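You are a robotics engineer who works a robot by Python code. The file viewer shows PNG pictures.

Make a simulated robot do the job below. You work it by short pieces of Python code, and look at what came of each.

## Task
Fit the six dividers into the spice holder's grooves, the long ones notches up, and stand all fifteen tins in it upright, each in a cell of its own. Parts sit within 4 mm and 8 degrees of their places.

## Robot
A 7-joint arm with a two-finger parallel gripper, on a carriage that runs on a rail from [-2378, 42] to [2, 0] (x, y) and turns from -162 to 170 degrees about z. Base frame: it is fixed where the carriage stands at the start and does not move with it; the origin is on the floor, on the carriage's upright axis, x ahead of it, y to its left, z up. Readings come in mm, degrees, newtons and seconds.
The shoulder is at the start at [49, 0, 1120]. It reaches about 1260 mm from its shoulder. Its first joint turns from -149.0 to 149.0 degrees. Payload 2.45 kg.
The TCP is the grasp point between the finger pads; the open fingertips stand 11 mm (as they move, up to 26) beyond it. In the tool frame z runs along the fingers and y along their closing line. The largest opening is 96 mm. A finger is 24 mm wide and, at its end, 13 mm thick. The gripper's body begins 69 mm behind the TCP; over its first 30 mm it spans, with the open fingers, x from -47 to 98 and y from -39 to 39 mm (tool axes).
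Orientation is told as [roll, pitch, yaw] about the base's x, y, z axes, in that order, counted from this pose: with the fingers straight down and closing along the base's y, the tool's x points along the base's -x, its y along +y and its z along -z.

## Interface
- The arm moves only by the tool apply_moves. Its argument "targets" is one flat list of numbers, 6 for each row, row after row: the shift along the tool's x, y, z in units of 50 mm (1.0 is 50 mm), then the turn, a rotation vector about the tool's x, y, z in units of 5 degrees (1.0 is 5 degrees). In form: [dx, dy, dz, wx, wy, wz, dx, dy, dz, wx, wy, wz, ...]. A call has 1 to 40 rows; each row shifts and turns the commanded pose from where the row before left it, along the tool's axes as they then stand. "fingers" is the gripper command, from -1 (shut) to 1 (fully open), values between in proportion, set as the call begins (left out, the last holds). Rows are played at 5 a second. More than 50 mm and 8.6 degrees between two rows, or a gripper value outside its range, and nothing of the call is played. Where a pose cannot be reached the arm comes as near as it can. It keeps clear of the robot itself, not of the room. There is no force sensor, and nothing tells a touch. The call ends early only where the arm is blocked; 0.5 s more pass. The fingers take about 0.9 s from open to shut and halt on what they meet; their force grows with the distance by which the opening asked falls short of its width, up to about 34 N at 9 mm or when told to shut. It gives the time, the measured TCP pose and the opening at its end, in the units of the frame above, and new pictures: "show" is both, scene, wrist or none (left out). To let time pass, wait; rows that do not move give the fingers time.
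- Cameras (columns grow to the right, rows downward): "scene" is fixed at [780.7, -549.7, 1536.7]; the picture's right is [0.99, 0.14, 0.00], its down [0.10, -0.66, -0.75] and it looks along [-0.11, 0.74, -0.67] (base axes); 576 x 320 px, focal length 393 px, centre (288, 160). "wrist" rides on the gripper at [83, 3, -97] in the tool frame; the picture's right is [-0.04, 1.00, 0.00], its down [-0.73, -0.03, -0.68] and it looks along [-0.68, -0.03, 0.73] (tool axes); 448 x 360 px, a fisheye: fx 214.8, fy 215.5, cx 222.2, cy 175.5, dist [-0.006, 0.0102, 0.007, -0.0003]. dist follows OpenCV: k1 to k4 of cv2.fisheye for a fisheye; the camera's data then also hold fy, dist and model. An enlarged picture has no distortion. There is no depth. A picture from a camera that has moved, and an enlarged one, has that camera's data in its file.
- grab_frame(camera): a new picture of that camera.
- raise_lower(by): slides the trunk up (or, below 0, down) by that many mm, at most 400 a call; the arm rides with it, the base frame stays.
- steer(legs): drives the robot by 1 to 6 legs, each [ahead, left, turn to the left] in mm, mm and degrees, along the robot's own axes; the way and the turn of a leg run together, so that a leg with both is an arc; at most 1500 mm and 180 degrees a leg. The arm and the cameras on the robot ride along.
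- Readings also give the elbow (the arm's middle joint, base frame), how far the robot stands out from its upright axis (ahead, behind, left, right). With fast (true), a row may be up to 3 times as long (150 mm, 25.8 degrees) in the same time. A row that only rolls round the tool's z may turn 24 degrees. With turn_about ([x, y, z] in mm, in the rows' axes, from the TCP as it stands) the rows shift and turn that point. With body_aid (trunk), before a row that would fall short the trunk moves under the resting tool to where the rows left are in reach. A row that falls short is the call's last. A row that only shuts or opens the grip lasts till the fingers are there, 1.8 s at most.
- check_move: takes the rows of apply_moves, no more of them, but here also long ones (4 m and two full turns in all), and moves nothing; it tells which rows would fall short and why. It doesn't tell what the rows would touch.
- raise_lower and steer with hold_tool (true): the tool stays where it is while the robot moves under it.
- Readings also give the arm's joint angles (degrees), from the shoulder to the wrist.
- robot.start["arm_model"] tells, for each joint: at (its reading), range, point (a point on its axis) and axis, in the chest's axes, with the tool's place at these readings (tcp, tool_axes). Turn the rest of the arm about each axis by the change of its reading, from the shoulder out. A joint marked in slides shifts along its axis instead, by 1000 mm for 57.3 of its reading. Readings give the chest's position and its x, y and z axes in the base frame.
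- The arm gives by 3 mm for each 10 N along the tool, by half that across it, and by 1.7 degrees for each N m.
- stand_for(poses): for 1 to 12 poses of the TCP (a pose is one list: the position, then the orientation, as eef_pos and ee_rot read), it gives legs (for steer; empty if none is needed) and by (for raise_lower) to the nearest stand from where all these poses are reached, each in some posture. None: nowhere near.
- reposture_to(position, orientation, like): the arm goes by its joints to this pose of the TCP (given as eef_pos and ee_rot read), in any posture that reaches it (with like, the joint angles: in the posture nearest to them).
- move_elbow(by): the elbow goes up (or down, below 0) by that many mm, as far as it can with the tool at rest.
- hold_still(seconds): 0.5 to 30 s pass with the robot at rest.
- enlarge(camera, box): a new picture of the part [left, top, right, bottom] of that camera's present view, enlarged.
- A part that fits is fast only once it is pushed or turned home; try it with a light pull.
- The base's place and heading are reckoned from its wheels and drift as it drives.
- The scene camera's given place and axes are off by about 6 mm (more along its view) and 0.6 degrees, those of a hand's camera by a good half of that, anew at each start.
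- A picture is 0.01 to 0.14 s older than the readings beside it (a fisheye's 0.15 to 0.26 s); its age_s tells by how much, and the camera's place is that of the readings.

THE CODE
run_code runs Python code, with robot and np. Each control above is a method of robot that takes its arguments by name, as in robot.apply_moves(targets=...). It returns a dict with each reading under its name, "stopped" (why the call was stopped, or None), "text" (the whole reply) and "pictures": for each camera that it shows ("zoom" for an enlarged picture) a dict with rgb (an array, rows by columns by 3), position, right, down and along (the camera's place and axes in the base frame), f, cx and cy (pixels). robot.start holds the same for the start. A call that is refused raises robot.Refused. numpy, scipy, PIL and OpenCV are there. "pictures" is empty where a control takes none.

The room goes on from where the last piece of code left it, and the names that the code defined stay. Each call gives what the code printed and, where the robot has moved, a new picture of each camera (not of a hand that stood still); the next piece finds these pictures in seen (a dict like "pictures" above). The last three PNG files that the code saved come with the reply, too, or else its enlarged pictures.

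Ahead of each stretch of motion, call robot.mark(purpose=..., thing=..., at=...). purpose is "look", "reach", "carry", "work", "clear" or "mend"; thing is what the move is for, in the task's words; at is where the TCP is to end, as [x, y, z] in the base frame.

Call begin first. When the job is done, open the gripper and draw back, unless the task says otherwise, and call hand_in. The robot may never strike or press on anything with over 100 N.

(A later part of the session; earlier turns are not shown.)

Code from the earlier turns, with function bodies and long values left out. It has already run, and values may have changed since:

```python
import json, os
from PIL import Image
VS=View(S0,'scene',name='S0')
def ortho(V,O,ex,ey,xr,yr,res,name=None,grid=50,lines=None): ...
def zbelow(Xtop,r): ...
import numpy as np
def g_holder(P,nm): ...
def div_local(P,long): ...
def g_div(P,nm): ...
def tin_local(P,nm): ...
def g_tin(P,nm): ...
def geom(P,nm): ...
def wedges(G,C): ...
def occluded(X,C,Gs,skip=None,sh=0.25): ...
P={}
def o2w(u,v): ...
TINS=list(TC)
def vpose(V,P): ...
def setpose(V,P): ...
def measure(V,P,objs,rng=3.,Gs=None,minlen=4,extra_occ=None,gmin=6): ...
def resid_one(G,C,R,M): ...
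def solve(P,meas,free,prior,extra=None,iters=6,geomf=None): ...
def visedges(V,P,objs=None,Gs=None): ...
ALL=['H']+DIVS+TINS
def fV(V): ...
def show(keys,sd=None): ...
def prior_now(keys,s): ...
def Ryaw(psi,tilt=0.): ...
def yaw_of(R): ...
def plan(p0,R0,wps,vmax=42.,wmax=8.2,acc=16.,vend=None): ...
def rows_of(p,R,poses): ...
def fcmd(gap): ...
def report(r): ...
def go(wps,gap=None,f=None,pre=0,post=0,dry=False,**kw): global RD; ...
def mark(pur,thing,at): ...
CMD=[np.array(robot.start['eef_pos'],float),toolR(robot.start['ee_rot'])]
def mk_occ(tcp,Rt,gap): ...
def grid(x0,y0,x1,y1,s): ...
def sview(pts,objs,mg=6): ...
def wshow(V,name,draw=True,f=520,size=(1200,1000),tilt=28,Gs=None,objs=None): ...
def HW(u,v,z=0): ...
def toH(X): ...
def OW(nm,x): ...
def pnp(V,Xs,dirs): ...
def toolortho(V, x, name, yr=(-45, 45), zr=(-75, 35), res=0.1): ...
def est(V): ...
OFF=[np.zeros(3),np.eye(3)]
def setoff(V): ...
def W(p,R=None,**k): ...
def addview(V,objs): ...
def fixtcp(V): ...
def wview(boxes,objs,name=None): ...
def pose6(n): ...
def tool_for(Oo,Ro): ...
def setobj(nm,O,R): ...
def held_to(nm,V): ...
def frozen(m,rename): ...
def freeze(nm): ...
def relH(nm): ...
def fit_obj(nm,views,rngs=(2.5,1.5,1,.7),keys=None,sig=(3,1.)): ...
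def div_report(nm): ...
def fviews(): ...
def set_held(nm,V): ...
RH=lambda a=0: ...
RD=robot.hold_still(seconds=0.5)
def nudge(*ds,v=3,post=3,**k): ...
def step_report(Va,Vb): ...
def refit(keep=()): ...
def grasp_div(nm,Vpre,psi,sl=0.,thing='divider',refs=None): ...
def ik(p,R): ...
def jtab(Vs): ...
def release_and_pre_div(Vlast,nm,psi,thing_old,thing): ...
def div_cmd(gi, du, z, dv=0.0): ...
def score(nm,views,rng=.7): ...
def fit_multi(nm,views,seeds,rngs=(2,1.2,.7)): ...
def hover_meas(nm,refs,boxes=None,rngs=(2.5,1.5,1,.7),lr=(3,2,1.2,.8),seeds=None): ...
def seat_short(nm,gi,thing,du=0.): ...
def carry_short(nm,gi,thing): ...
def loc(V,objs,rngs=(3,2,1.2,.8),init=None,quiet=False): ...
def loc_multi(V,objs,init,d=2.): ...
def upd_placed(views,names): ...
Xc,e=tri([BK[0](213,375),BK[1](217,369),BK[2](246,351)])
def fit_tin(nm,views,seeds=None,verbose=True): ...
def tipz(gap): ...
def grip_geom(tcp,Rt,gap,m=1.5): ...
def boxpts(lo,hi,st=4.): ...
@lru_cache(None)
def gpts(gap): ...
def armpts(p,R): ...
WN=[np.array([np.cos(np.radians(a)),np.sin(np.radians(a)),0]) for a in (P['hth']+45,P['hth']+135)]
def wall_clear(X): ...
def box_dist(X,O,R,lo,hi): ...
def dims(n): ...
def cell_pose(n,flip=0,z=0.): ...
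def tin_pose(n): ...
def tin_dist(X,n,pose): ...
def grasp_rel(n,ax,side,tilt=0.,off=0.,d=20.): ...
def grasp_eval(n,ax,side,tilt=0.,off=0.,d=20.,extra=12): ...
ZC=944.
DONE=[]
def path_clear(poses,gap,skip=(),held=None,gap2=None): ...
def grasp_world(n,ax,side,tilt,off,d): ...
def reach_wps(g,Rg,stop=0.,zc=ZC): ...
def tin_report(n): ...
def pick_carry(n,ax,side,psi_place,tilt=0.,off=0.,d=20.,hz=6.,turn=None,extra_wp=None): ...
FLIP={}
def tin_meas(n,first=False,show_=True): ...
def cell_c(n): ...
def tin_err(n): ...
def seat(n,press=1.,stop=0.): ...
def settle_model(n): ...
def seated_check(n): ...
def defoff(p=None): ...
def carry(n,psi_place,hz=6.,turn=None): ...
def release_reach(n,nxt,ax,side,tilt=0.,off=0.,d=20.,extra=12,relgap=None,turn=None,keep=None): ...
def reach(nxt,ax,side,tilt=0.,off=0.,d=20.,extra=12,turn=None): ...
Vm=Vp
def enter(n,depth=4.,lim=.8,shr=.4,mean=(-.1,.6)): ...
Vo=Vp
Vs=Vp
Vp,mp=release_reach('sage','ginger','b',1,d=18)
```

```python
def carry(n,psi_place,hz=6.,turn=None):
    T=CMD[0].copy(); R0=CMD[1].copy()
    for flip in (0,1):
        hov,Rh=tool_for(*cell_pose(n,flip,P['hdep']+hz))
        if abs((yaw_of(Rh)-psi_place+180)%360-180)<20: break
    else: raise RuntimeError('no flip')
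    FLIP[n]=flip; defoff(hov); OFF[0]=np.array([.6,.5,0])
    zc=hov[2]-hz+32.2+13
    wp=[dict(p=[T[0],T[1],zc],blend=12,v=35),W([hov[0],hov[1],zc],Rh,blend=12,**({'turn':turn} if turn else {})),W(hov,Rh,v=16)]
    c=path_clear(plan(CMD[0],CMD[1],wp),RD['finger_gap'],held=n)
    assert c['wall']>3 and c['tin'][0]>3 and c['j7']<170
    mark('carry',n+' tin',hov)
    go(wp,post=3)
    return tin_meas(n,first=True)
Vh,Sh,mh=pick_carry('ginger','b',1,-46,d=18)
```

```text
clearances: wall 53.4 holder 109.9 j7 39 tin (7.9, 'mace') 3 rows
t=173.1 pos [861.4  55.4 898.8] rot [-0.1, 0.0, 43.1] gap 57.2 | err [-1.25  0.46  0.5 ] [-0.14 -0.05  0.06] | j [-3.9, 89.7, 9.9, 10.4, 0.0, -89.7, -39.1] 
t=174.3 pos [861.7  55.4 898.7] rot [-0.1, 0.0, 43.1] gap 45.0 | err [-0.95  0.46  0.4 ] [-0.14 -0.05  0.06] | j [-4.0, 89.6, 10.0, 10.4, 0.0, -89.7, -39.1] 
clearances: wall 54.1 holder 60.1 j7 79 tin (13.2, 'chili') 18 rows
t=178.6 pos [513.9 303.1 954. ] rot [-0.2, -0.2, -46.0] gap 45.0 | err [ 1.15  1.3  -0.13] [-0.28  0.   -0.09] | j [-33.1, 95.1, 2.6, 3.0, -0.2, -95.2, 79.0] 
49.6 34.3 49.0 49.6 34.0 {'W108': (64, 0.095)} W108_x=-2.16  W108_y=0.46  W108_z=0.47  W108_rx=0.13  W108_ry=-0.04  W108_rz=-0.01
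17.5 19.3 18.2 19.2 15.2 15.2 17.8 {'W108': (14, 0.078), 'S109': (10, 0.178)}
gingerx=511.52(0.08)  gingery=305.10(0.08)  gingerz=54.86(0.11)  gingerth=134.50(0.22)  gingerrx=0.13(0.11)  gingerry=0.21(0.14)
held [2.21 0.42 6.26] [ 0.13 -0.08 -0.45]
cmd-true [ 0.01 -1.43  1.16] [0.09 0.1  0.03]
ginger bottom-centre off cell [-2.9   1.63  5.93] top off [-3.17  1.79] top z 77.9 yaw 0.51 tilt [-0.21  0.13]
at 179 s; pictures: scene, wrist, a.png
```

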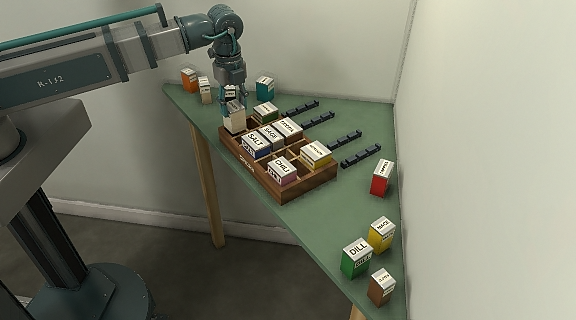

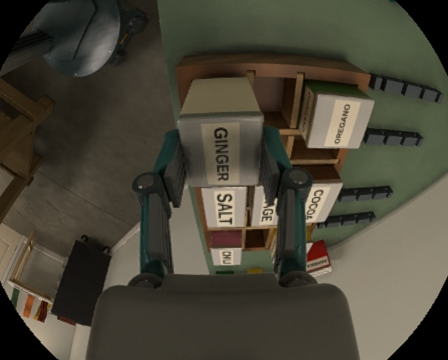

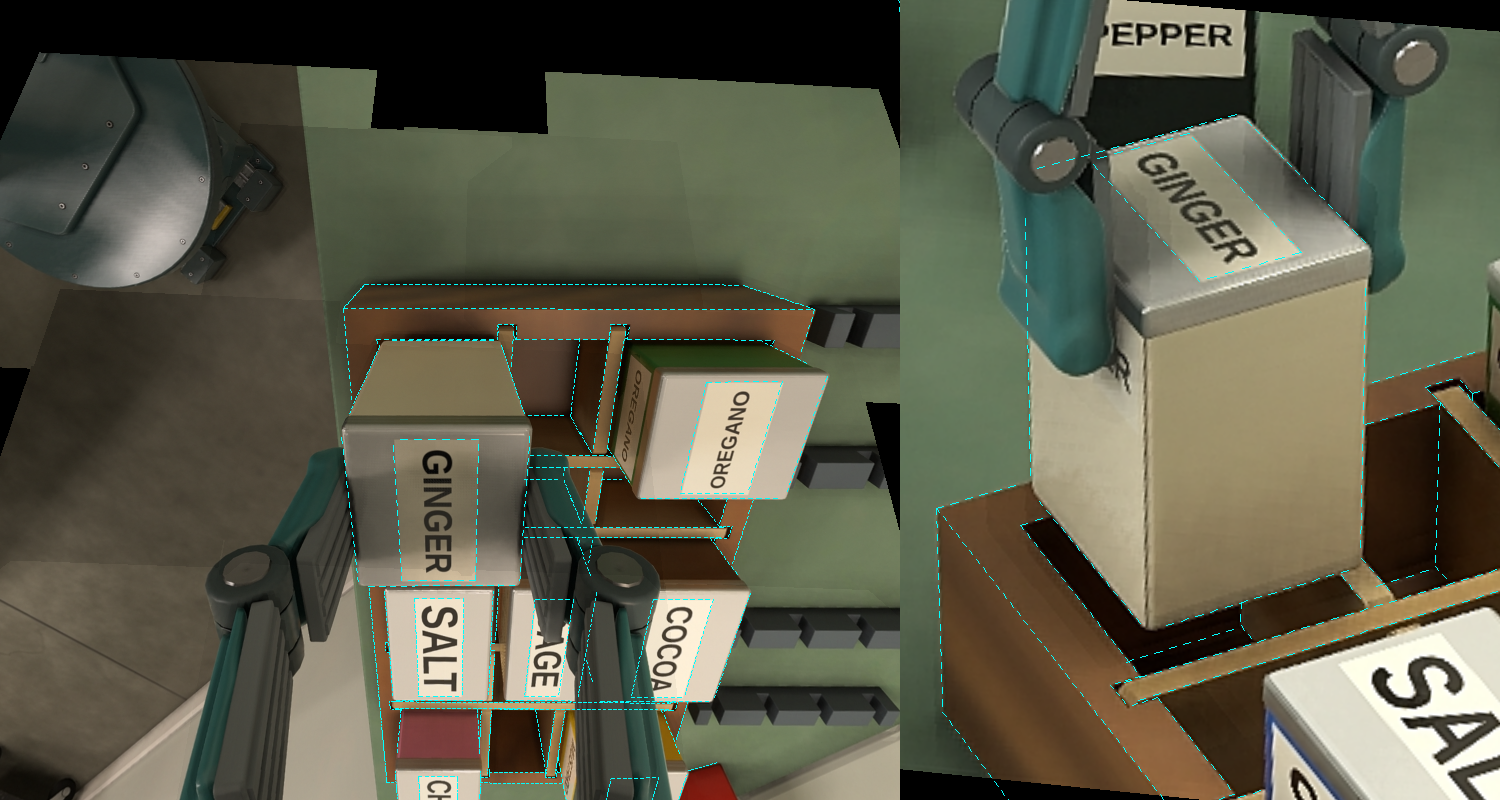

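```python
Vh,Sh,mh=enter('ginger',mean=(.5,-.4))
seat('ginger'); seated_check('ginger'); os.replace('a.png','b.png')
Vp,mp=release_reach('ginger','cumin','b',0,d=18)
```

```text
t=180.1 pos [514.7 299.9 944.2] rot [-0.2, -0.2, -46.0] gap 45.0 | err [0.91 0.91 0.  ] [-0.28  0.   -0.09] | j [-32.8, 94.2, 2.5, 2.9, -0.2, -94.2, 78.7] 
{'W110': (58, 0.095)} W110_x=-0.95  W110_y=-0.28  W110_z=0.45  W110_rx=0.11  W110_ry=0.01  W110_rz=-0.10
17.6 15.3 {'W110': (12, 0.057), 'S111': (9, 0.137)}
gingerx=511.67(0.09)  gingery=301.20(0.08)  gingerz=45.80(0.12)  gingerth=134.36(0.24)  gingerrx=0.15(0.13)  gingerry=0.25(0.14)
held [2.14 0.37 6.4 ] [ 0.14 -0.14 -0.29]
cmd-true [ 0.91 -0.42  0.15] [0.09 0.07 0.03]
ginger bottom-centre off cell [ 0.06 -1.   -3.13] top off [-0.26 -0.81] top z 68.9 yaw 0.37 tilt [-0.25  0.15]
t=181.6 pos [515.2 299.9 907.2] rot [-0.1, -0.1, -46.0] gap 45.0 | err [0.91 0.52 0.92] [-0.14  0.   -0.09] | j [-32.7, 90.4, 2.5, 2.9, -0.1, -90.4, 78.6] 
{'W112': (46, 0.09)} W112_x=-2.61  W112_y=-1.33  W112_z=-0.19  W112_rx=0.07  W112_ry=0.05  W112_rz=0.03
15.1 13.2 {'W112': (11, 0.08), 'S113': (8, 0.124)}
gingerx=512.37(0.09)  gingery=301.36(0.08)  gingerz=9.20(0.12)  gingerth=134.18(0.24)  gingerrx=0.55(0.27)  gingerry=0.22(0.24)
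held [2.11 0.45 6.4 ] [ 0.54 -0.22 -0.13]
cmd-true [ 0.78 -0.15 -1.16] [0.01 0.   0.05]
ginger bottom-centre off cell [  0.4   -0.89 -39.73] top off [ 0.11 -0.2 ] top z 32.3 yaw 0.18 tilt [-0.23  0.55]
dividers [-87.51, -48.85, 28.6, 77.45] [-26.98, 16.08]
release clearance [(28.4, 'oregano'), (56.8, 'sage')]
t=182.4 pos [514.8 298.2 906.6] rot [0.0, 0.0, -45.9] gap 67.1 | err [ 0.51 -1.18  0.32] [0.   0.   0.01] | j [-32.7, 90.3, 2.5, 2.9, 0.0, -90.3, 78.6] 
clearances: wall 32.3 holder 18.5 j7 79 tin (9.0, 'ginger') 14 rows
t=185.9 pos [356.7 507.6 926.5] rot [0.0, -0.1, 25.5] gap 67.1 | err [-1.44  0.31 -1.12] [ 0.04 -0.09  0.  ] | j [-58.8, 92.3, 3.7, 4.0, 0.0, -92.2, 33.4] 
35.8 25.1 35.8 26.9 35.2 {'W114': (42, 0.061)} W114_x=-0.78  W114_y=0.57  W114_z=0.12  W114_rx=0.00  W114_ry=0.03  W114_rz=-0.03
cmd-true [ 2.81 -1.36  0.68] [0.01 0.06 0.17]
cumin 11.7 [np.float64(-0.08), np.float64(0.03), np.float64(0.05)] [np.float64(358.86), np.float64(509.29), np.float64(25.44)]
at 186 s; pictures: scene, wrist, b.png, a.png
```

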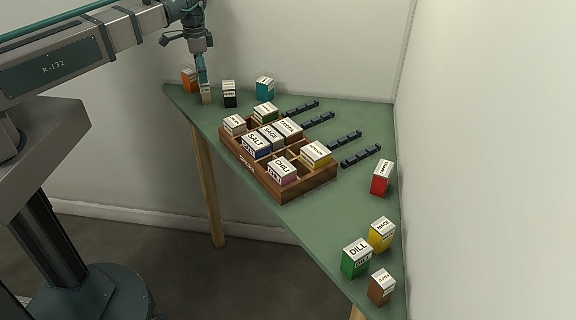

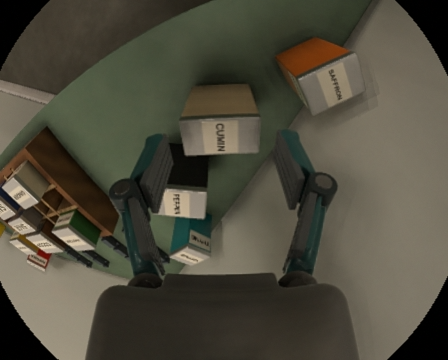

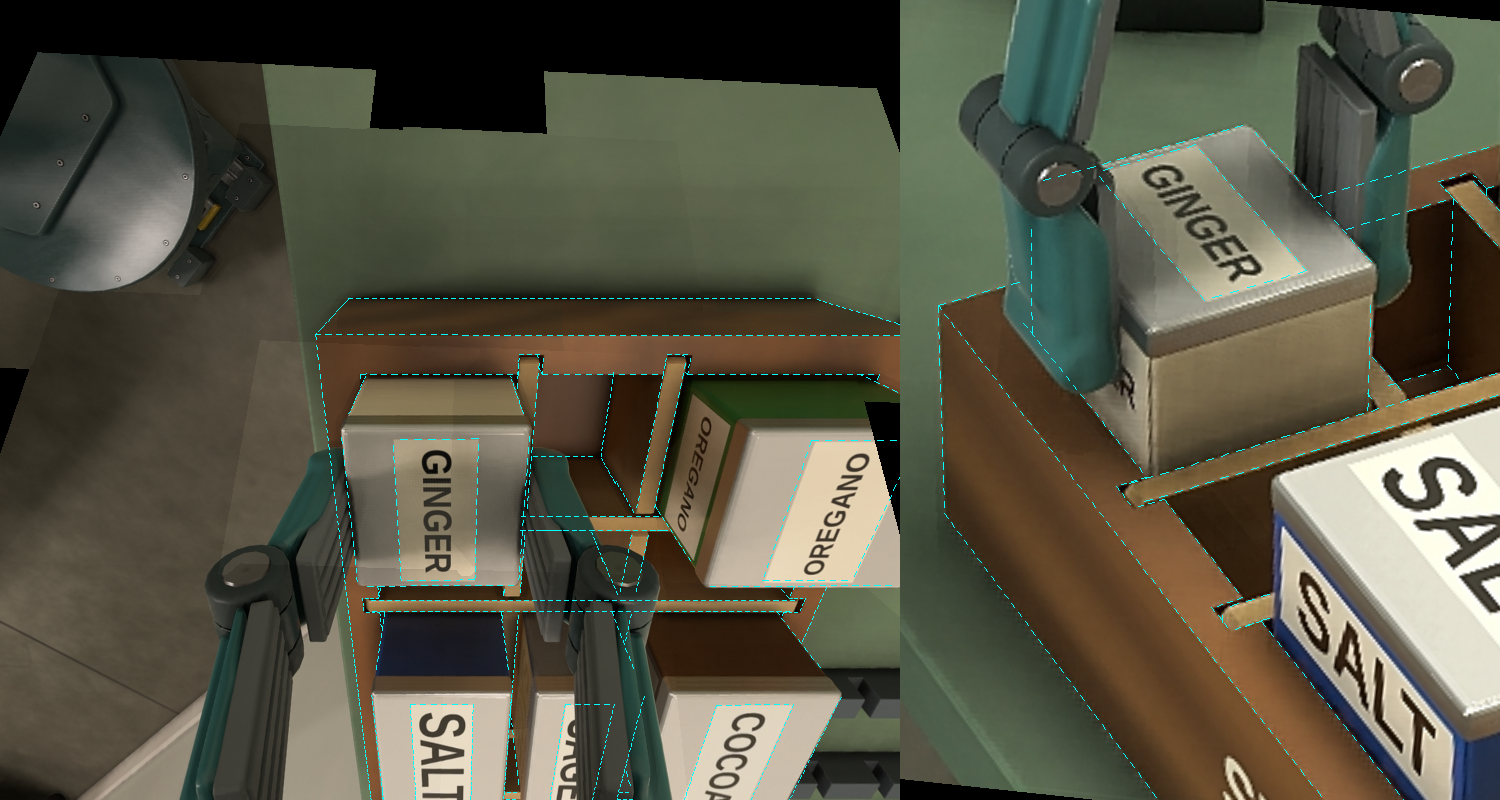

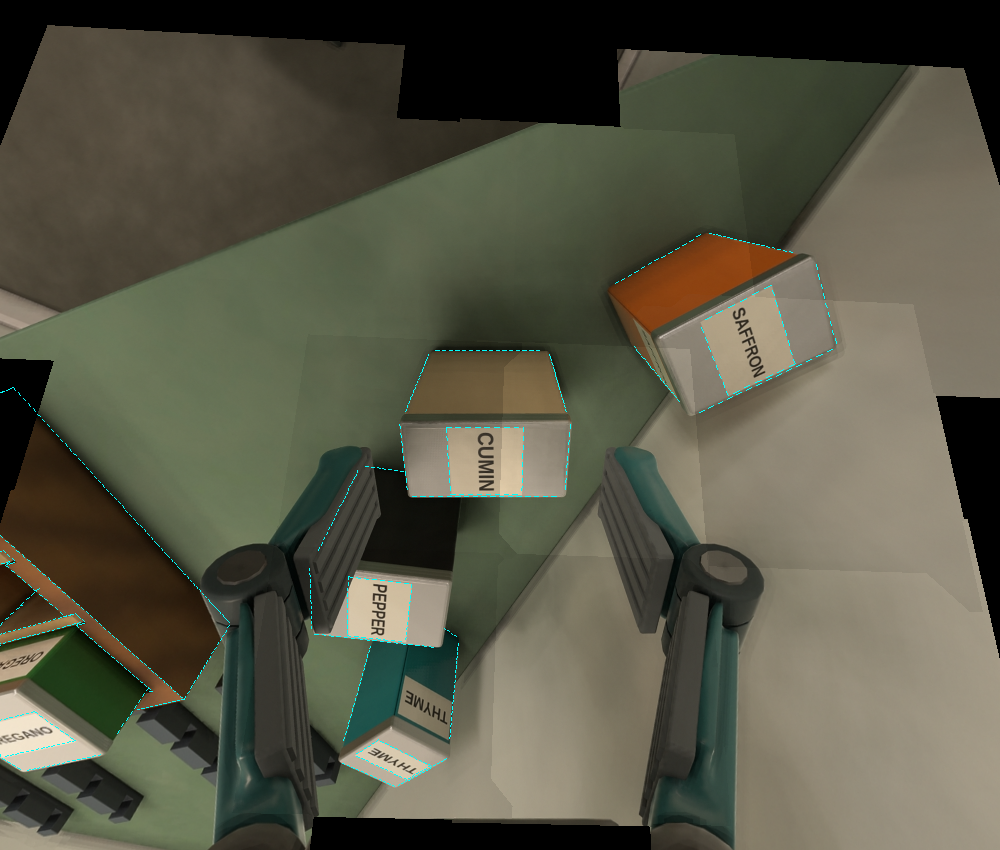

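```python
Vc=Vp; Vc.objs=['H','pepper','cumin','thyme','saffron']
fit_tin('saffron',[VS,Vs,Vc],seeds=[(0,0,0)])
Vh,Sh,mh=pick_carry('cumin','b',0,-46,d=18)
```

```text
saffron 23.9 [np.float64(-0.01), np.float64(-0.05), np.float64(-0.89)] [np.float64(288.85), np.float64(561.28), np.float64(-124.63)]
clearances: wall 32.3 holder 169.9 j7 33 tin (17.8, 'saffron') 3 rows
t=187.0 pos [361.1 508.2 897.2] rot [0.0, -0.1, 25.5] gap 67.1 | err [-0.56  0.27 -1.2 ] [ 0.04 -0.15 -0.11] | j [-58.4, 89.4, 3.7, 4.1, 0.0, -89.3, 33.1] 
t=188.2 pos [361.1 508.1 897.3] rot [0.0, -0.1, 25.5] gap 55.0 | err [-0.56  0.17 -1.1 ] [ 0.04 -0.15 -0.11] | j [-58.4, 89.4, 3.7, 4.1, 0.0, -89.3, 33.1] 
clearances: wall 39.5 holder 60.1 j7 76 tin (6.8, 'oregano') 16 rows
t=192.2 pos [619.5 334.7 951.5] rot [-0.2, -0.1, -45.8] gap 55.0 | err [ 0.13 -2.71 -1.23] [-0.21  0.07  0.11] | j [-30.5, 94.2, 5.7, 6.0, -0.3, -94.4, 76.4] 
52.3 52.3 52.3 52.3 52.3 {'W115': (65, 0.074)} W115_x=-1.80  W115_y=0.15  W115_z=0.45  W115_rx=0.10  W115_ry=-0.01  W115_rz=-0.00
12.8 11.6 9.7 11.0 12.8 13.6 12.1 {'W115': (11, 0.041), 'S116': (7, 0.234)}
cuminx=618.41(0.09)  cuminy=336.98(0.09)  cuminz=55.38(0.11)  cuminth=-45.93(0.46)  cuminrx=-0.17(0.14)  cuminry=0.17(0.22)
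held [0.89 0.45 5.51] [0.12 0.36 0.12]
cmd-true [ 0.68  1.37 -0.  ] [ 0.17  0.1  -0.1 ]
cumin bottom-centre off cell [-0.52 -0.83  6.45] top off [-0.3  -0.62] top z 78.4 yaw 0.08 tilt [0.17 0.17]
at 192 s; pictures: scene, wrist, a.png
```

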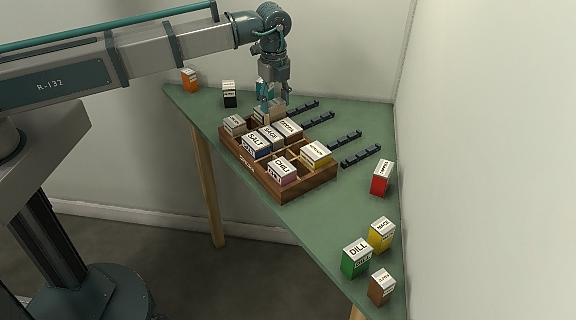

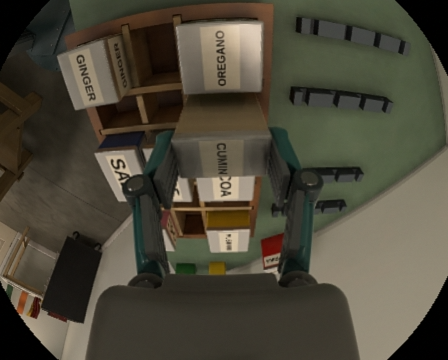

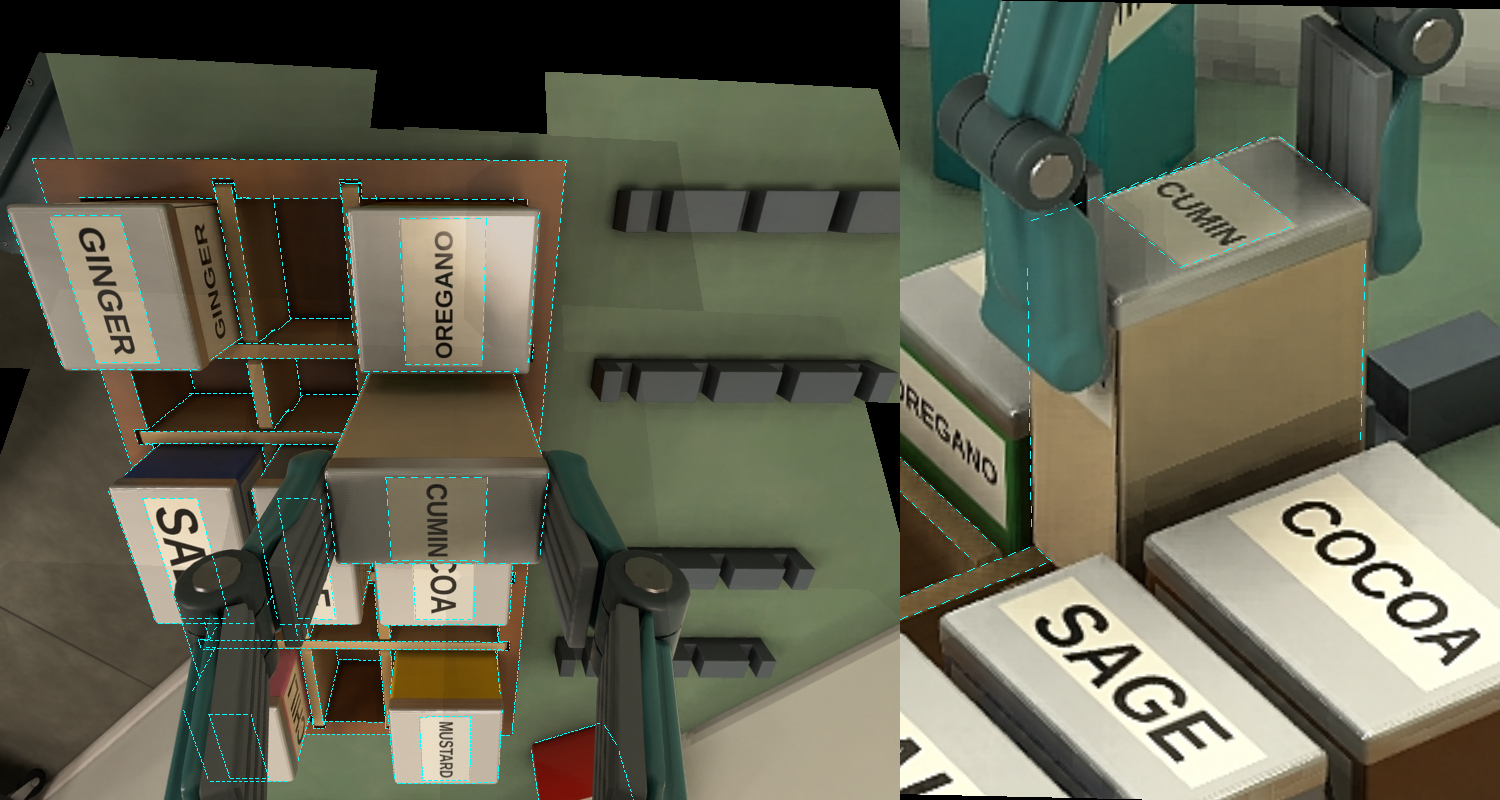

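```python
Vh,Sh,mh=enter('cumin',mean=(.4,.3))
seat('cumin'); seated_check('cumin'); os.replace('a.png','b.png')
Vp,mp=release_reach('cumin','pepper','b',0,d=18)
```

```text
t=193.7 pos [620.2 336.4 941.2] rot [-0.2, -0.1, -45.8] gap 55.0 | err [-0.02 -0.79 -1.08] [-0.21  0.07  0.11] | j [-30.5, 93.3, 5.7, 6.0, -0.3, -93.4, 76.3] 
{'W117': (61, 0.073)} W117_x=-1.01  W117_y=-0.10  W117_z=1.51  W117_rx=0.07  W117_ry=-0.05  W117_rz=0.11
13.7 12.3 {'W117': (10, 0.059), 'S118': (7, 0.145)}
cuminx=619.55(0.10)  cuminy=337.30(0.10)  cuminz=44.01(0.11)  cuminth=-45.83(0.49)  cuminrx=-0.10(0.15)  cuminry=0.27(0.23)
held [0.97 0.4  5.48] [0.06 0.4  0.02]
cmd-true [0.29 0.86 0.95] [ 0.12  0.06 -0.1 ]
cumin bottom-centre off cell [-0.07  0.3  -4.92] top off [0.26 0.42] top z 67.1 yaw 0.17 tilt [0.27 0.1 ]
t=195.2 pos [618.8 336.9 905.8] rot [-0.1, -0.1, -45.8] gap 55.0 | err [-1.19 -0.16 -0.35] [-0.14  0.    0.11] | j [-30.6, 90.3, 5.6, 6.0, -0.3, -90.3, 76.5] 
{'W119': (46, 0.082)} W119_x=-2.21  W119_y=-0.90  W119_z=0.27  W119_rx=0.11  W119_ry=-0.07  W119_rz=0.08
8.6 8.6 {'W119': (7, 0.052), 'S120': (5, 0.194)}
cuminx=618.50(0.10)  cuminy=338.12(0.10)  cuminz=9.23(0.13)  cuminth=-45.80(0.60)  cuminrx=-0.09(0.57)  cuminry=-0.19(0.39)
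held [0.87 0.45 5.43] [ 0.1 -0.  -0. ]
cmd-true [ 1.23 -0.13 -0.34] [ 0.13  0.15 -0.11]
cumin bottom-centre off cell [ -0.82   0.13 -39.71] top off [-1.06  0.24] top z 32.3 yaw 0.21 tilt [-0.19  0.08]
dividers [-87.47, -48.76, 28.58, 77.45] [-27.11, 16.05]
release clearance [(10.7, 'sage'), (11.7, 'oregano')]
t=196.0 pos [620.  336.7 906. ] rot [-0.1, -0.1, -45.8] gap 67.1 | err [ 0.01 -0.36 -0.15] [-0.14  0.    0.11] | j [-30.6, 90.2, 5.6, 6.0, -0.2, -90.2, 76.5] 
clearances: wall 39.6 holder 18.3 j7 76 tin (3.7, 'cumin') 13 rows
t=199.3 pos [440.6 496.4 926.9] rot [0.1, -0.1, 15.7] gap 66.9 | err [-1.99 -1.27 -0.72] [ 0.12 -0.07 -0.04] | j [-51.8, 92.1, 4.8, 5.1, 0.0, -91.9, 36.1] 
22.5 12.4 30.5 15.6 16.1 {'W121': (37, 0.086)} W121_x=-1.29  W121_y=0.10  W121_z=-0.12  W121_rx=-0.07  W121_ry=0.11  W121_rz=0.05
cmd-true [3.54 0.48 0.95] [-0.14 -0.03  0.1 ]
pepper 9.3 [np.float64(-0.13), np.float64(-0.08), np.float64(0.43)] [np.float64(443.27), np.float64(499.49), np.float64(16.07)]
at 199 s; pictures: scene, wrist, b.png, a.png
```

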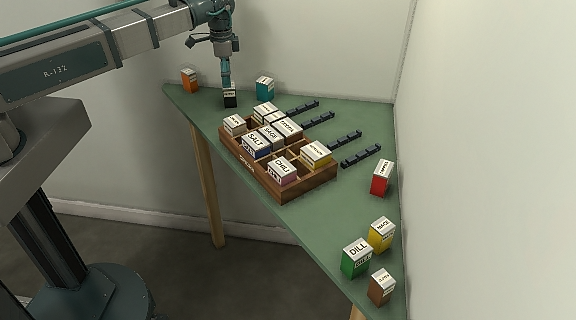

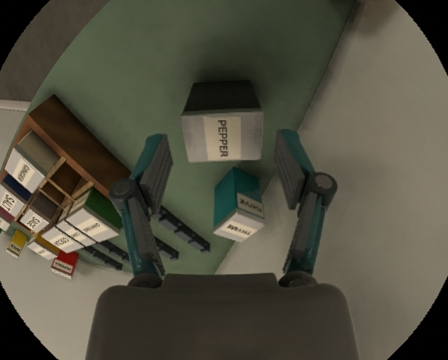

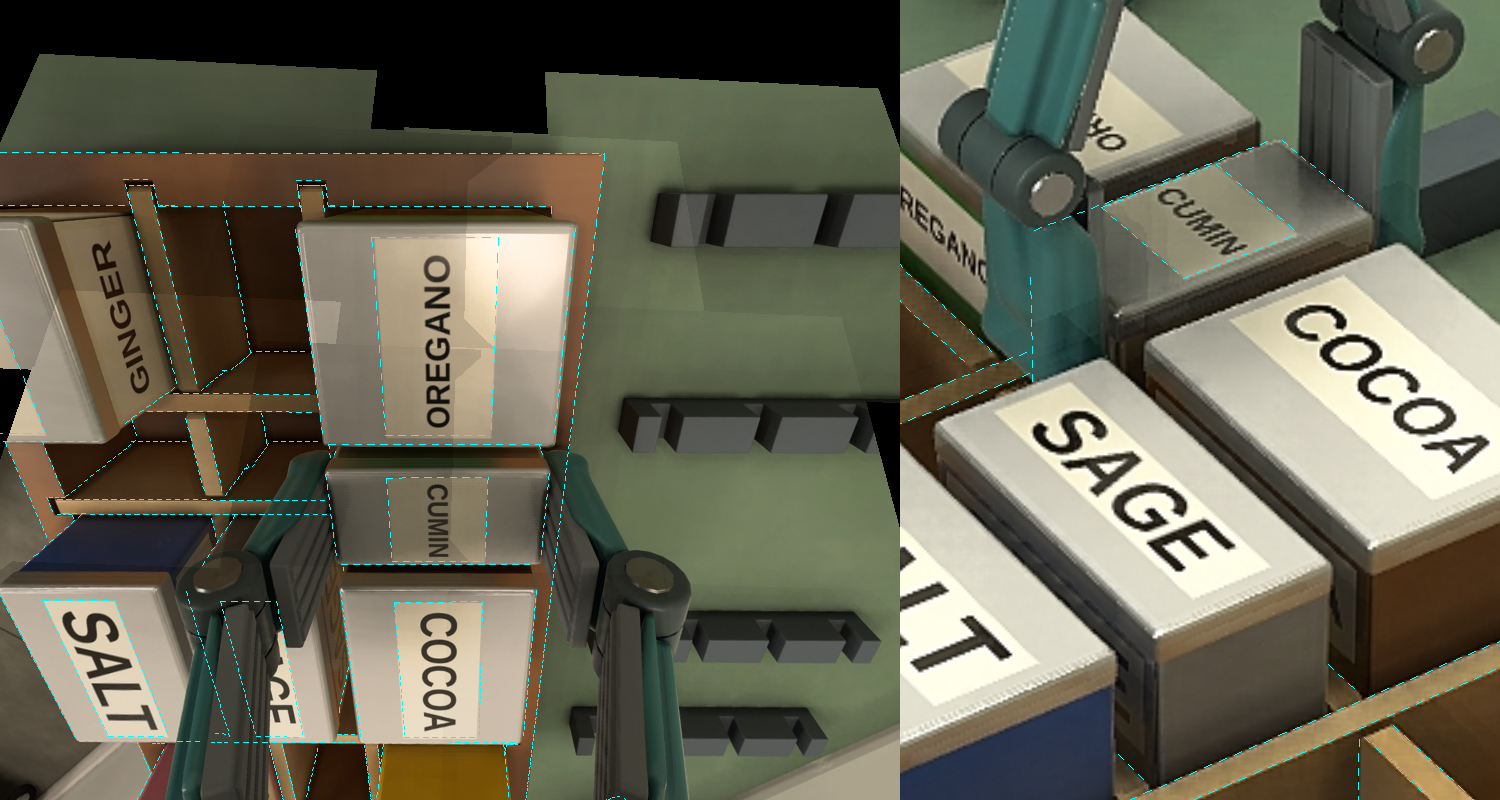

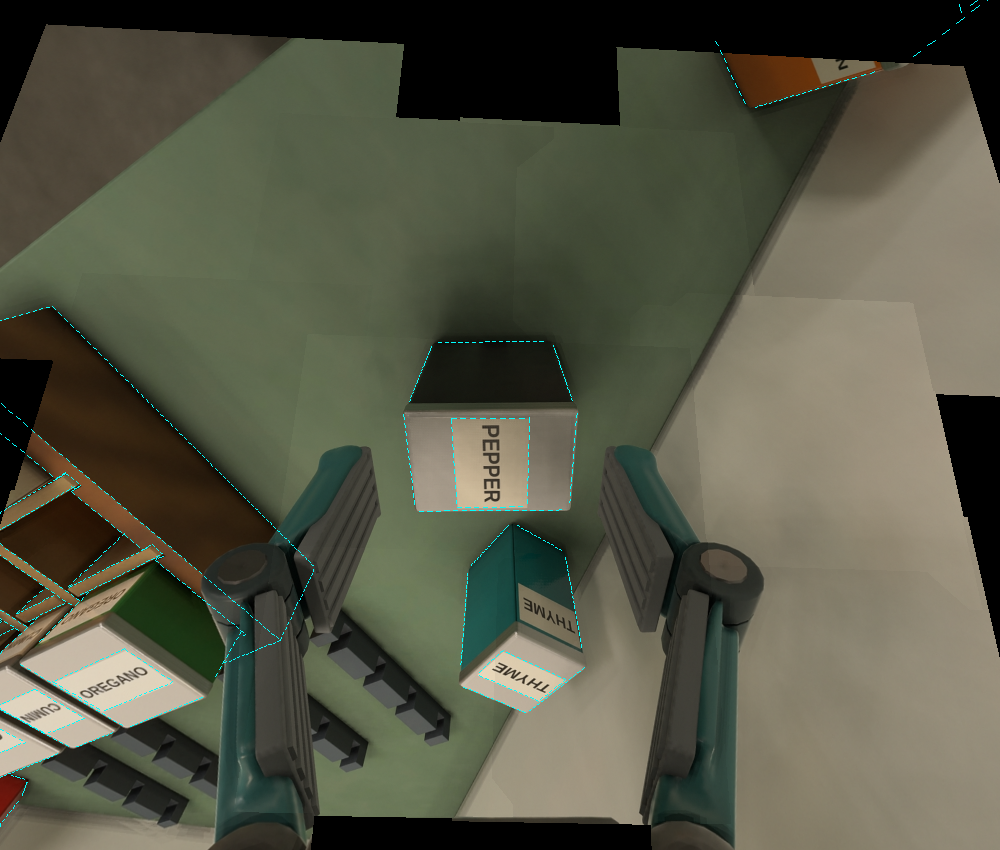

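```python
Vpe=Vp; Vpe.objs=['H','pepper','thyme','saffron']
fit_tin('thyme',[VS,Vs,Vc,Vpe,Vm],seeds=[(0,0,0)])
Vh,Sh,mh=pick_carry('pepper','b',0,-46,d=18)
```

```text
thyme 19.1 [np.float64(0.06), np.float64(-0.06), np.float64(0.84)] [np.float64(550.55), np.float64(542.63), np.float64(-108.97)]
clearances: wall 39.6 holder 105.4 j7 36 tin (77.0, 'thyme') 3 rows
t=200.5 pos [446.4 499.9 896.5] rot [-0.4, -0.1, 16.2] gap 66.9 | err [-0.41 -0.07 -2.16] [-0.21 -0.18  0.04] | j [-51.6, 89.4, 5.0, 5.3, -0.4, -89.5, 35.5] 
t=201.5 pos [446.4 499.9 896.6] rot [-0.4, -0.1, 16.2] gap 54.8 | err [-0.41 -0.07 -2.06] [-0.21 -0.18  0.04] | j [-51.6, 89.4, 5.0, 5.3, -0.4, -89.6, 35.5] 
clearances: wall 45.3 holder 60.1 j7 67 tin (6.7, 'cocoa') 16 rows
t=205.4 pos [704.1 250.8 951.5] rot [0.0, 0.0, -45.8] gap 54.8 | err [ 0.56  0.59 -1.23] [0.   0.   0.11] | j [-21.0, 93.9, 6.8, 7.1, 0.0, -93.9, 66.8] 
20.2 20.2 20.2 20.2 20.2 {'W122': (27, 0.076)} W122_x=-1.80  W122_y=-0.95  W122_z=0.91  W122_rx=0.13  W122_ry=-0.03  W122_rz=0.09
14.5 9.8 8.4 11.1 15.0 9.5 8.9 {'W122': (11, 0.102), 'S123': (7, 0.098)}
pepperx=702.14(0.09)  peppery=251.81(0.09)  pepperz=55.26(0.12)  pepperth=-45.70(0.57)  pepperrx=0.51(0.16)  pepperry=0.07(0.19)
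held [1.4  0.2  4.82] [-0.36  0.08 -0.13]
cmd-true [ 0.58 -0.45  0.81] [-0.1   0.11 -0.08]
pepper bottom-centre off cell [-2.16  1.12  6.33] top off [-2.07  0.48] top z 78.3 yaw 0.31 tilt [ 0.08 -0.51]
at 205 s; pictures: scene, wrist, a.png
```

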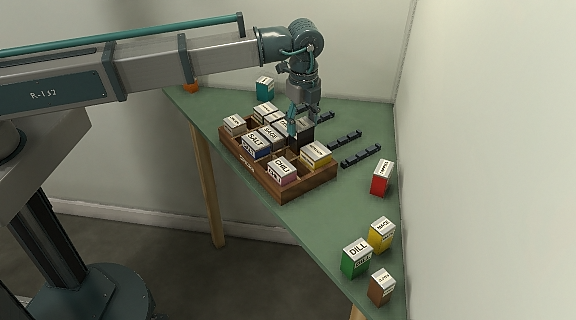

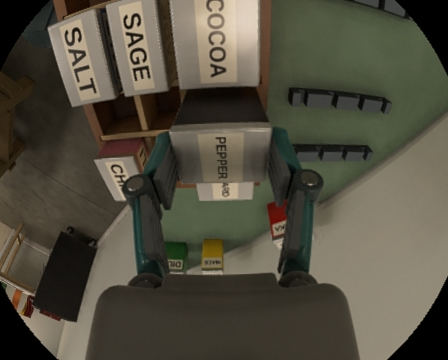

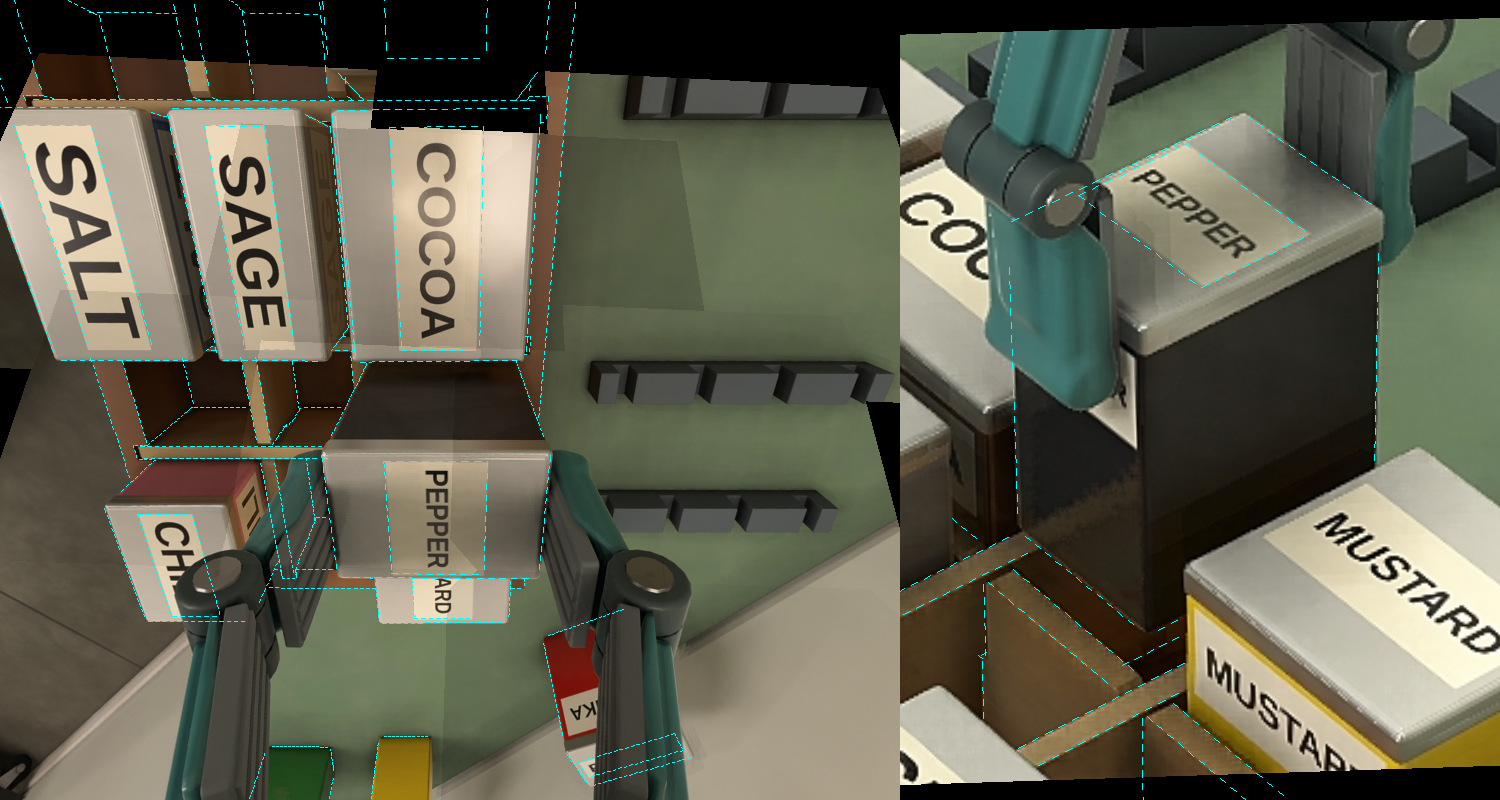

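```python
Vh,Sh,mh=enter('pepper',mean=(.4,.2))
seat('pepper'); seated_check('pepper'); os.replace('a.png','b.png')
for extra in (8,10):
  for ax in 'ab':
    for off in (4,6,8):
        print(extra,ax,off,[(t,round(grasp_eval('saffron',ax,1,t,off,d=16,extra=extra)['wall'],1)) for t in (-25,-20,-17,-14)])
# table edge and wall near saffron
ims=[np.array(ortho(V,[0,0,P['zt']],[1,0,0],[0,1,0],(230,430),(550,630),.2,None,grid=10)) for V in (Vc,Vpe,VS)]
Image.fromarray(np.concatenate(ims,0)).save('a.png')
print([ (x,round(Xc[1]-(x-Xc[0])*WN[1][0]/WN[1][1],1)) for x in (250,300,400)])
```

```text
t=206.9 pos [703.5 249.  941.2] rot [0.0, 0.0, -45.8] gap 54.8 | err [-0.66  0.87 -1.2 ] [0.   0.   0.11] | j [-20.8, 93.1, 6.8, 7.1, 0.0, -93.0, 66.6] 
{'W124': (27, 0.071)} W124_x=-1.21  W124_y=-0.87  W124_z=-0.27  W124_rx=0.11  W124_ry=-0.03  W124_rz=0.05
12.5 11.8 {'W124': (10, 0.1), 'S125': (6, 0.143)}
pepperx=703.23(0.09)  peppery=249.68(0.09)  pepperz=44.25(0.11)  pepperth=-45.69(0.53)  pepperrx=0.22(0.20)  pepperry=0.36(0.22)
held [1.43 0.27 4.82] [-0.09  0.36 -0.17]
cmd-true [ 0.14 -0.33  1.48] [-0.09  0.1  -0.05]
pepper bottom-centre off cell [-0.24  0.06 -4.68] top off [ 0.22 -0.21] top z 67.3 yaw 0.32 tilt [ 0.36 -0.22]
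t=208.4 pos [705.3 247.5 906.7] rot [0.0, 0.0, -45.8] gap 54.8 | err [ 1.1  -0.66  0.68] [0.   0.   0.11] | j [-20.7, 90.2, 6.7, 7.0, 0.0, -90.2, 66.5] 
{'W126': (15, 0.102)} W126_x=-0.66  W126_y=0.16  W126_z=0.53  W126_rx=-0.01  W126_ry=-0.02  W126_rz=0.00
8.2 8.2 {'W126': (6, 0.082), 'S127': (3, 0.015)}
pepperx=703.32(0.13)  peppery=248.28(0.13)  pepperz=9.51(0.19)  pepperth=-45.74(0.70)  pepperrx=0.63(0.61)  pepperry=0.08(0.35)
held [1.63 0.28 4.38] [-0.67  0.11 -0.21]
cmd-true [-0.05  1.25  0.29] [ 0.05 -0.01  0.04]
pepper bottom-centre off cell [  1.19  -0.33 -39.42] top off [ 1.29 -1.12] top z 32.6 yaw 0.27 tilt [ 0.09 -0.63]
dividers [-87.57, -48.76, 28.64, 77.51] [-27.01, 16.18]
8 a 4 [(-25, 4.7), (-20, 4.4), (-17, 4.3), (-14, 2.6)]
8 a 6 [(-25, 5.8), (-20, 5.5), (-17, 5.4), (-14, 3.8)]
8 a 8 [(-25, 6.9), (-20, 6.6), (-17, 6.5), (-14, 4.9)]
8 b 4 [(-25, 7.7), (-20, 7.3), (-17, 7.1), (-14, 6.9)]
8 b 6 [(-25, 9.4), (-20, 9.0), (-17, 8.8), (-14, 8.6)]
8 b 8 [(-25, 11.1), (-20, 10.6), (-17, 10.4), (-14, 10.2)]
10 a 4 [(-25, 3.9), (-20, 3.6), (-17, 3.5), (-14, 2.6)]
10 a 6 [(-25, 5.0), (-20, 4.7), (-17, 4.6), (-14, 3.8)]
10 a 8 [(-25, 6.1), (-20, 5.8), (-17, 5.7), (-14, 4.9)]
10 b 4 [(-25, 7.3), (-20, 6.9), (-17, 6.6), (-14, 6.4)]
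10 b 6 [(-25, 9.0), (-20, 8.5), (-17, 8.3), (-14, 8.1)]
10 b 8 [(-25, 10.6), (-20, 10.2), (-17, 10.0), (-14, 9.8)]
[(250, np.float64(591.1)), (300, np.float64(590.3)), (400, np.float64(588.5))]
at 208 s; pictures: scene, wrist, b.png, a.png
```

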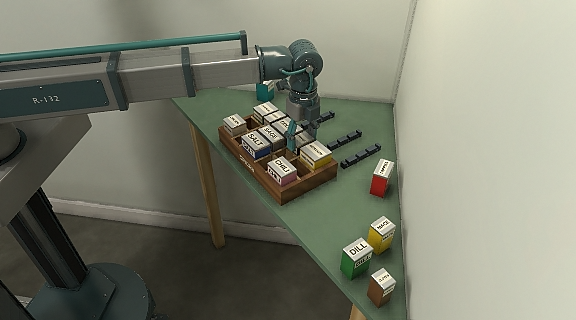

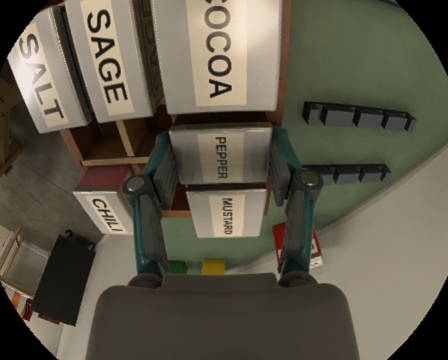

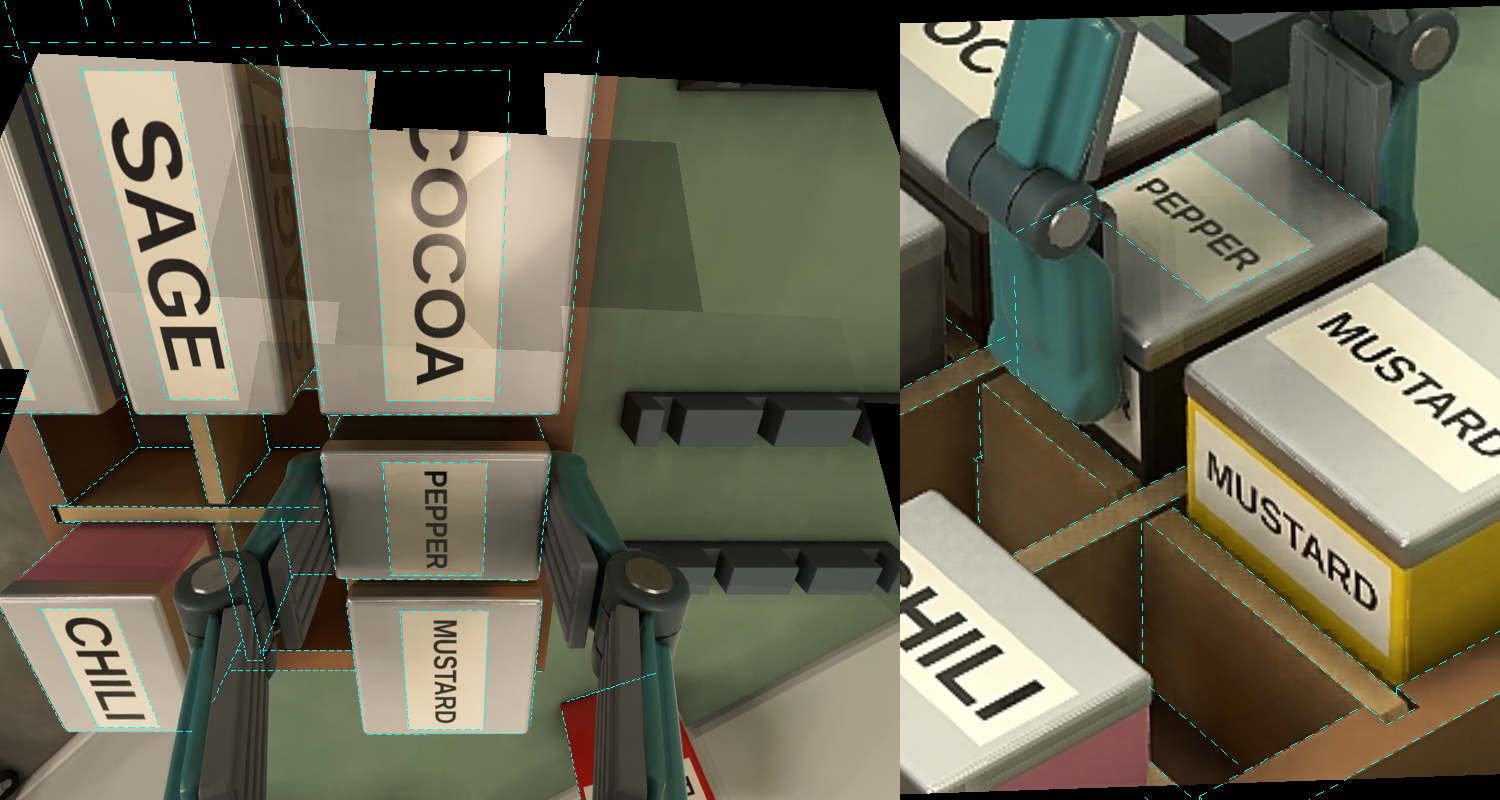

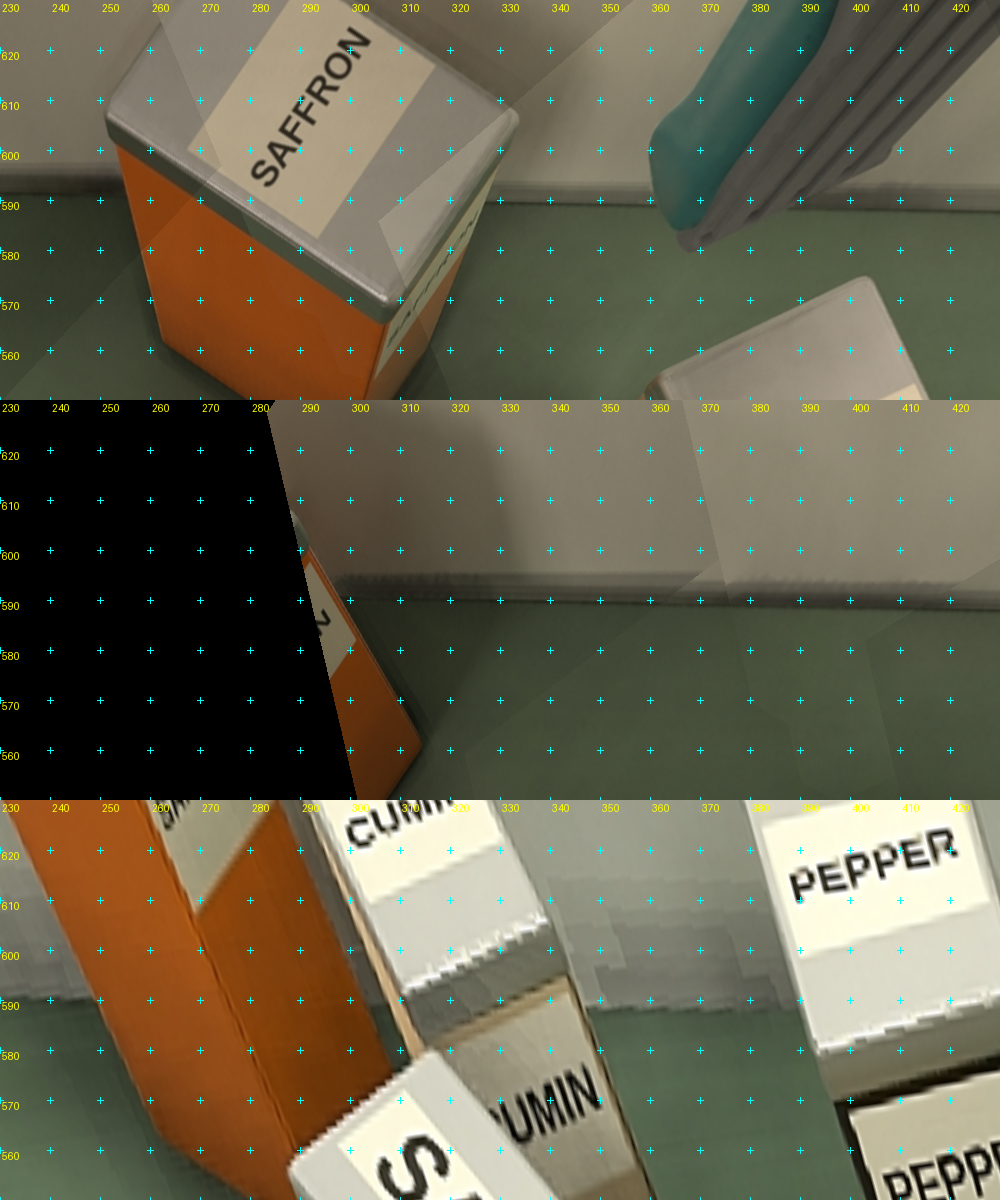

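```python
def release(n,rg=None,rise=True):
    w=RD['finger_gap']; rg=rg or w+11; DONE.append(n)
    T=CMD[0]-OFF[0]; X=T+gpts(round(rg))@CMD[1].T
    print('release clearance',sorted([(round(tin_dist(X,m,tin_pose(m)),1),m) for m in TINS if m!=n])[:2])
    mark('clear',n+' tin',T+[0,0,35])
    go([],gap=rg,post=1)
    if rise:
        top=tin_pose(n)[0][2]; dz=top+8-(T[2]-26.5)+(4 if abs(CMD[1][2,0])>.05 else 0)
        go([dict(p=CMD[0]+[0,0,dz],v=30)])
def reach_tilt(nxt,ax,side,tilt,off,d,extra,away,off0,lead=45.,dry=False):
    g,Rg,w2=grasp_world(nxt,ax,side,tilt,off,d); gap=w2+extra
    defoff(g); OFF[0]=np.array(off0,float)
    pre=g-Rg[:,2]*(d+17)+np.array(away,float)*5
    T=CMD[0]; wp=[]
    if T[2]<ZC-1: wp.append(dict(p=[T[0],T[1],ZC+4],blend=14,v=30))
    q=pre+np.array(away,float)*lead; q[2]=ZC+8
    wp+=[W(q,Rg,blend=25),W(pre,Rg,v=16)]
    c=path_clear(plan(CMD[0],CMD[1],wp),gap); print('pre',pre,'joints',ik(pre,Rg))
    if dry: go(wp,dry=True); return
    assert c['wall']>8 and c['tin'][0]>2 and c['j7']<170
    mark('reach',nxt+' tin',g)
    go(wp,gap=gap,post=3)
    V=wview(grid(60,0,390,270,100),ALL)
    refs=['H']+[m for m in TINS if np.linalg.norm(tin_pose(m)[0][:2]-V.tcp[:2])<300 and m not in DONE]
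    m=loc_multi(V,refs,list((V.cmd[0]-OFF[0]-V.tcp)*.6)); setoff(V)
    _=wshow(V,'a.png',size=(1000,850),f=450)
    return V,m
release('pepper')
reach_tilt('saffron','b',1,-17,6.5,15,10,(0,-1,0),(3.5,-1,.7),dry=True)
Vp,mp=reach_tilt('saffron','b',1,-17,6.5,15,10,(0,-1,0),(3.5,-1,.7))
```

```text
release clearance [(13.9, 'mustard'), (18.9, 'sage')]
t=209.2 pos [705.3 247.5 906.7] rot [0.0, 0.0, -45.8] gap 66.2 | err [ 1.1  -0.66  0.68] [0.   0.   0.11] | j [-20.7, 90.2, 6.8, 7.0, 0.0, -90.2, 66.5] 
t=210.3 pos [702.6 247.9 936.4] rot [0.0, 0.0, -45.8] gap 66.2 | err [-1.6  -0.26  0.81] [0.   0.   0.11] | j [-20.7, 92.6, 6.7, 7.0, 0.0, -92.6, 66.5] 
clearances: wall 21.5 holder 44.6 j7 67 tin (12.6, 'pepper') 19 rows
pre [275.64 537.15 931.61] joints [-68.51  92.14 520.47  -3.93 -75.59  13.56]
19 rows
every row is in reach
clearances: wall 21.5 holder 44.6 j7 67 tin (12.6, 'pepper') 19 rows
pre [275.64 537.15 931.61] joints [-68.51  92.14 520.47  -3.93 -75.59  13.56]
t=214.8 pos [278.4 535.2 932.4] rot [0.1, -17.1, 55.4] gap 55.2 | err [-0.74 -0.95  0.09] [ 0.14  0.02 -0.04] | j [-68.2, 92.1, 1.6, 1.8, -3.7, -75.4, 13.2] 
19.4 19.4 19.4 19.4 19.4 {'W128': (24, 0.094)} W128_x=-1.98  W128_y=0.31  W128_z=-0.37  W128_rx=-0.03  W128_ry=0.04  W128_rz=-0.03
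cmd-true [ 2.77 -0.25  0.85] [-0.12 -0.01  0.17]
at 215 s; pictures: scene, wrist, a.png
```

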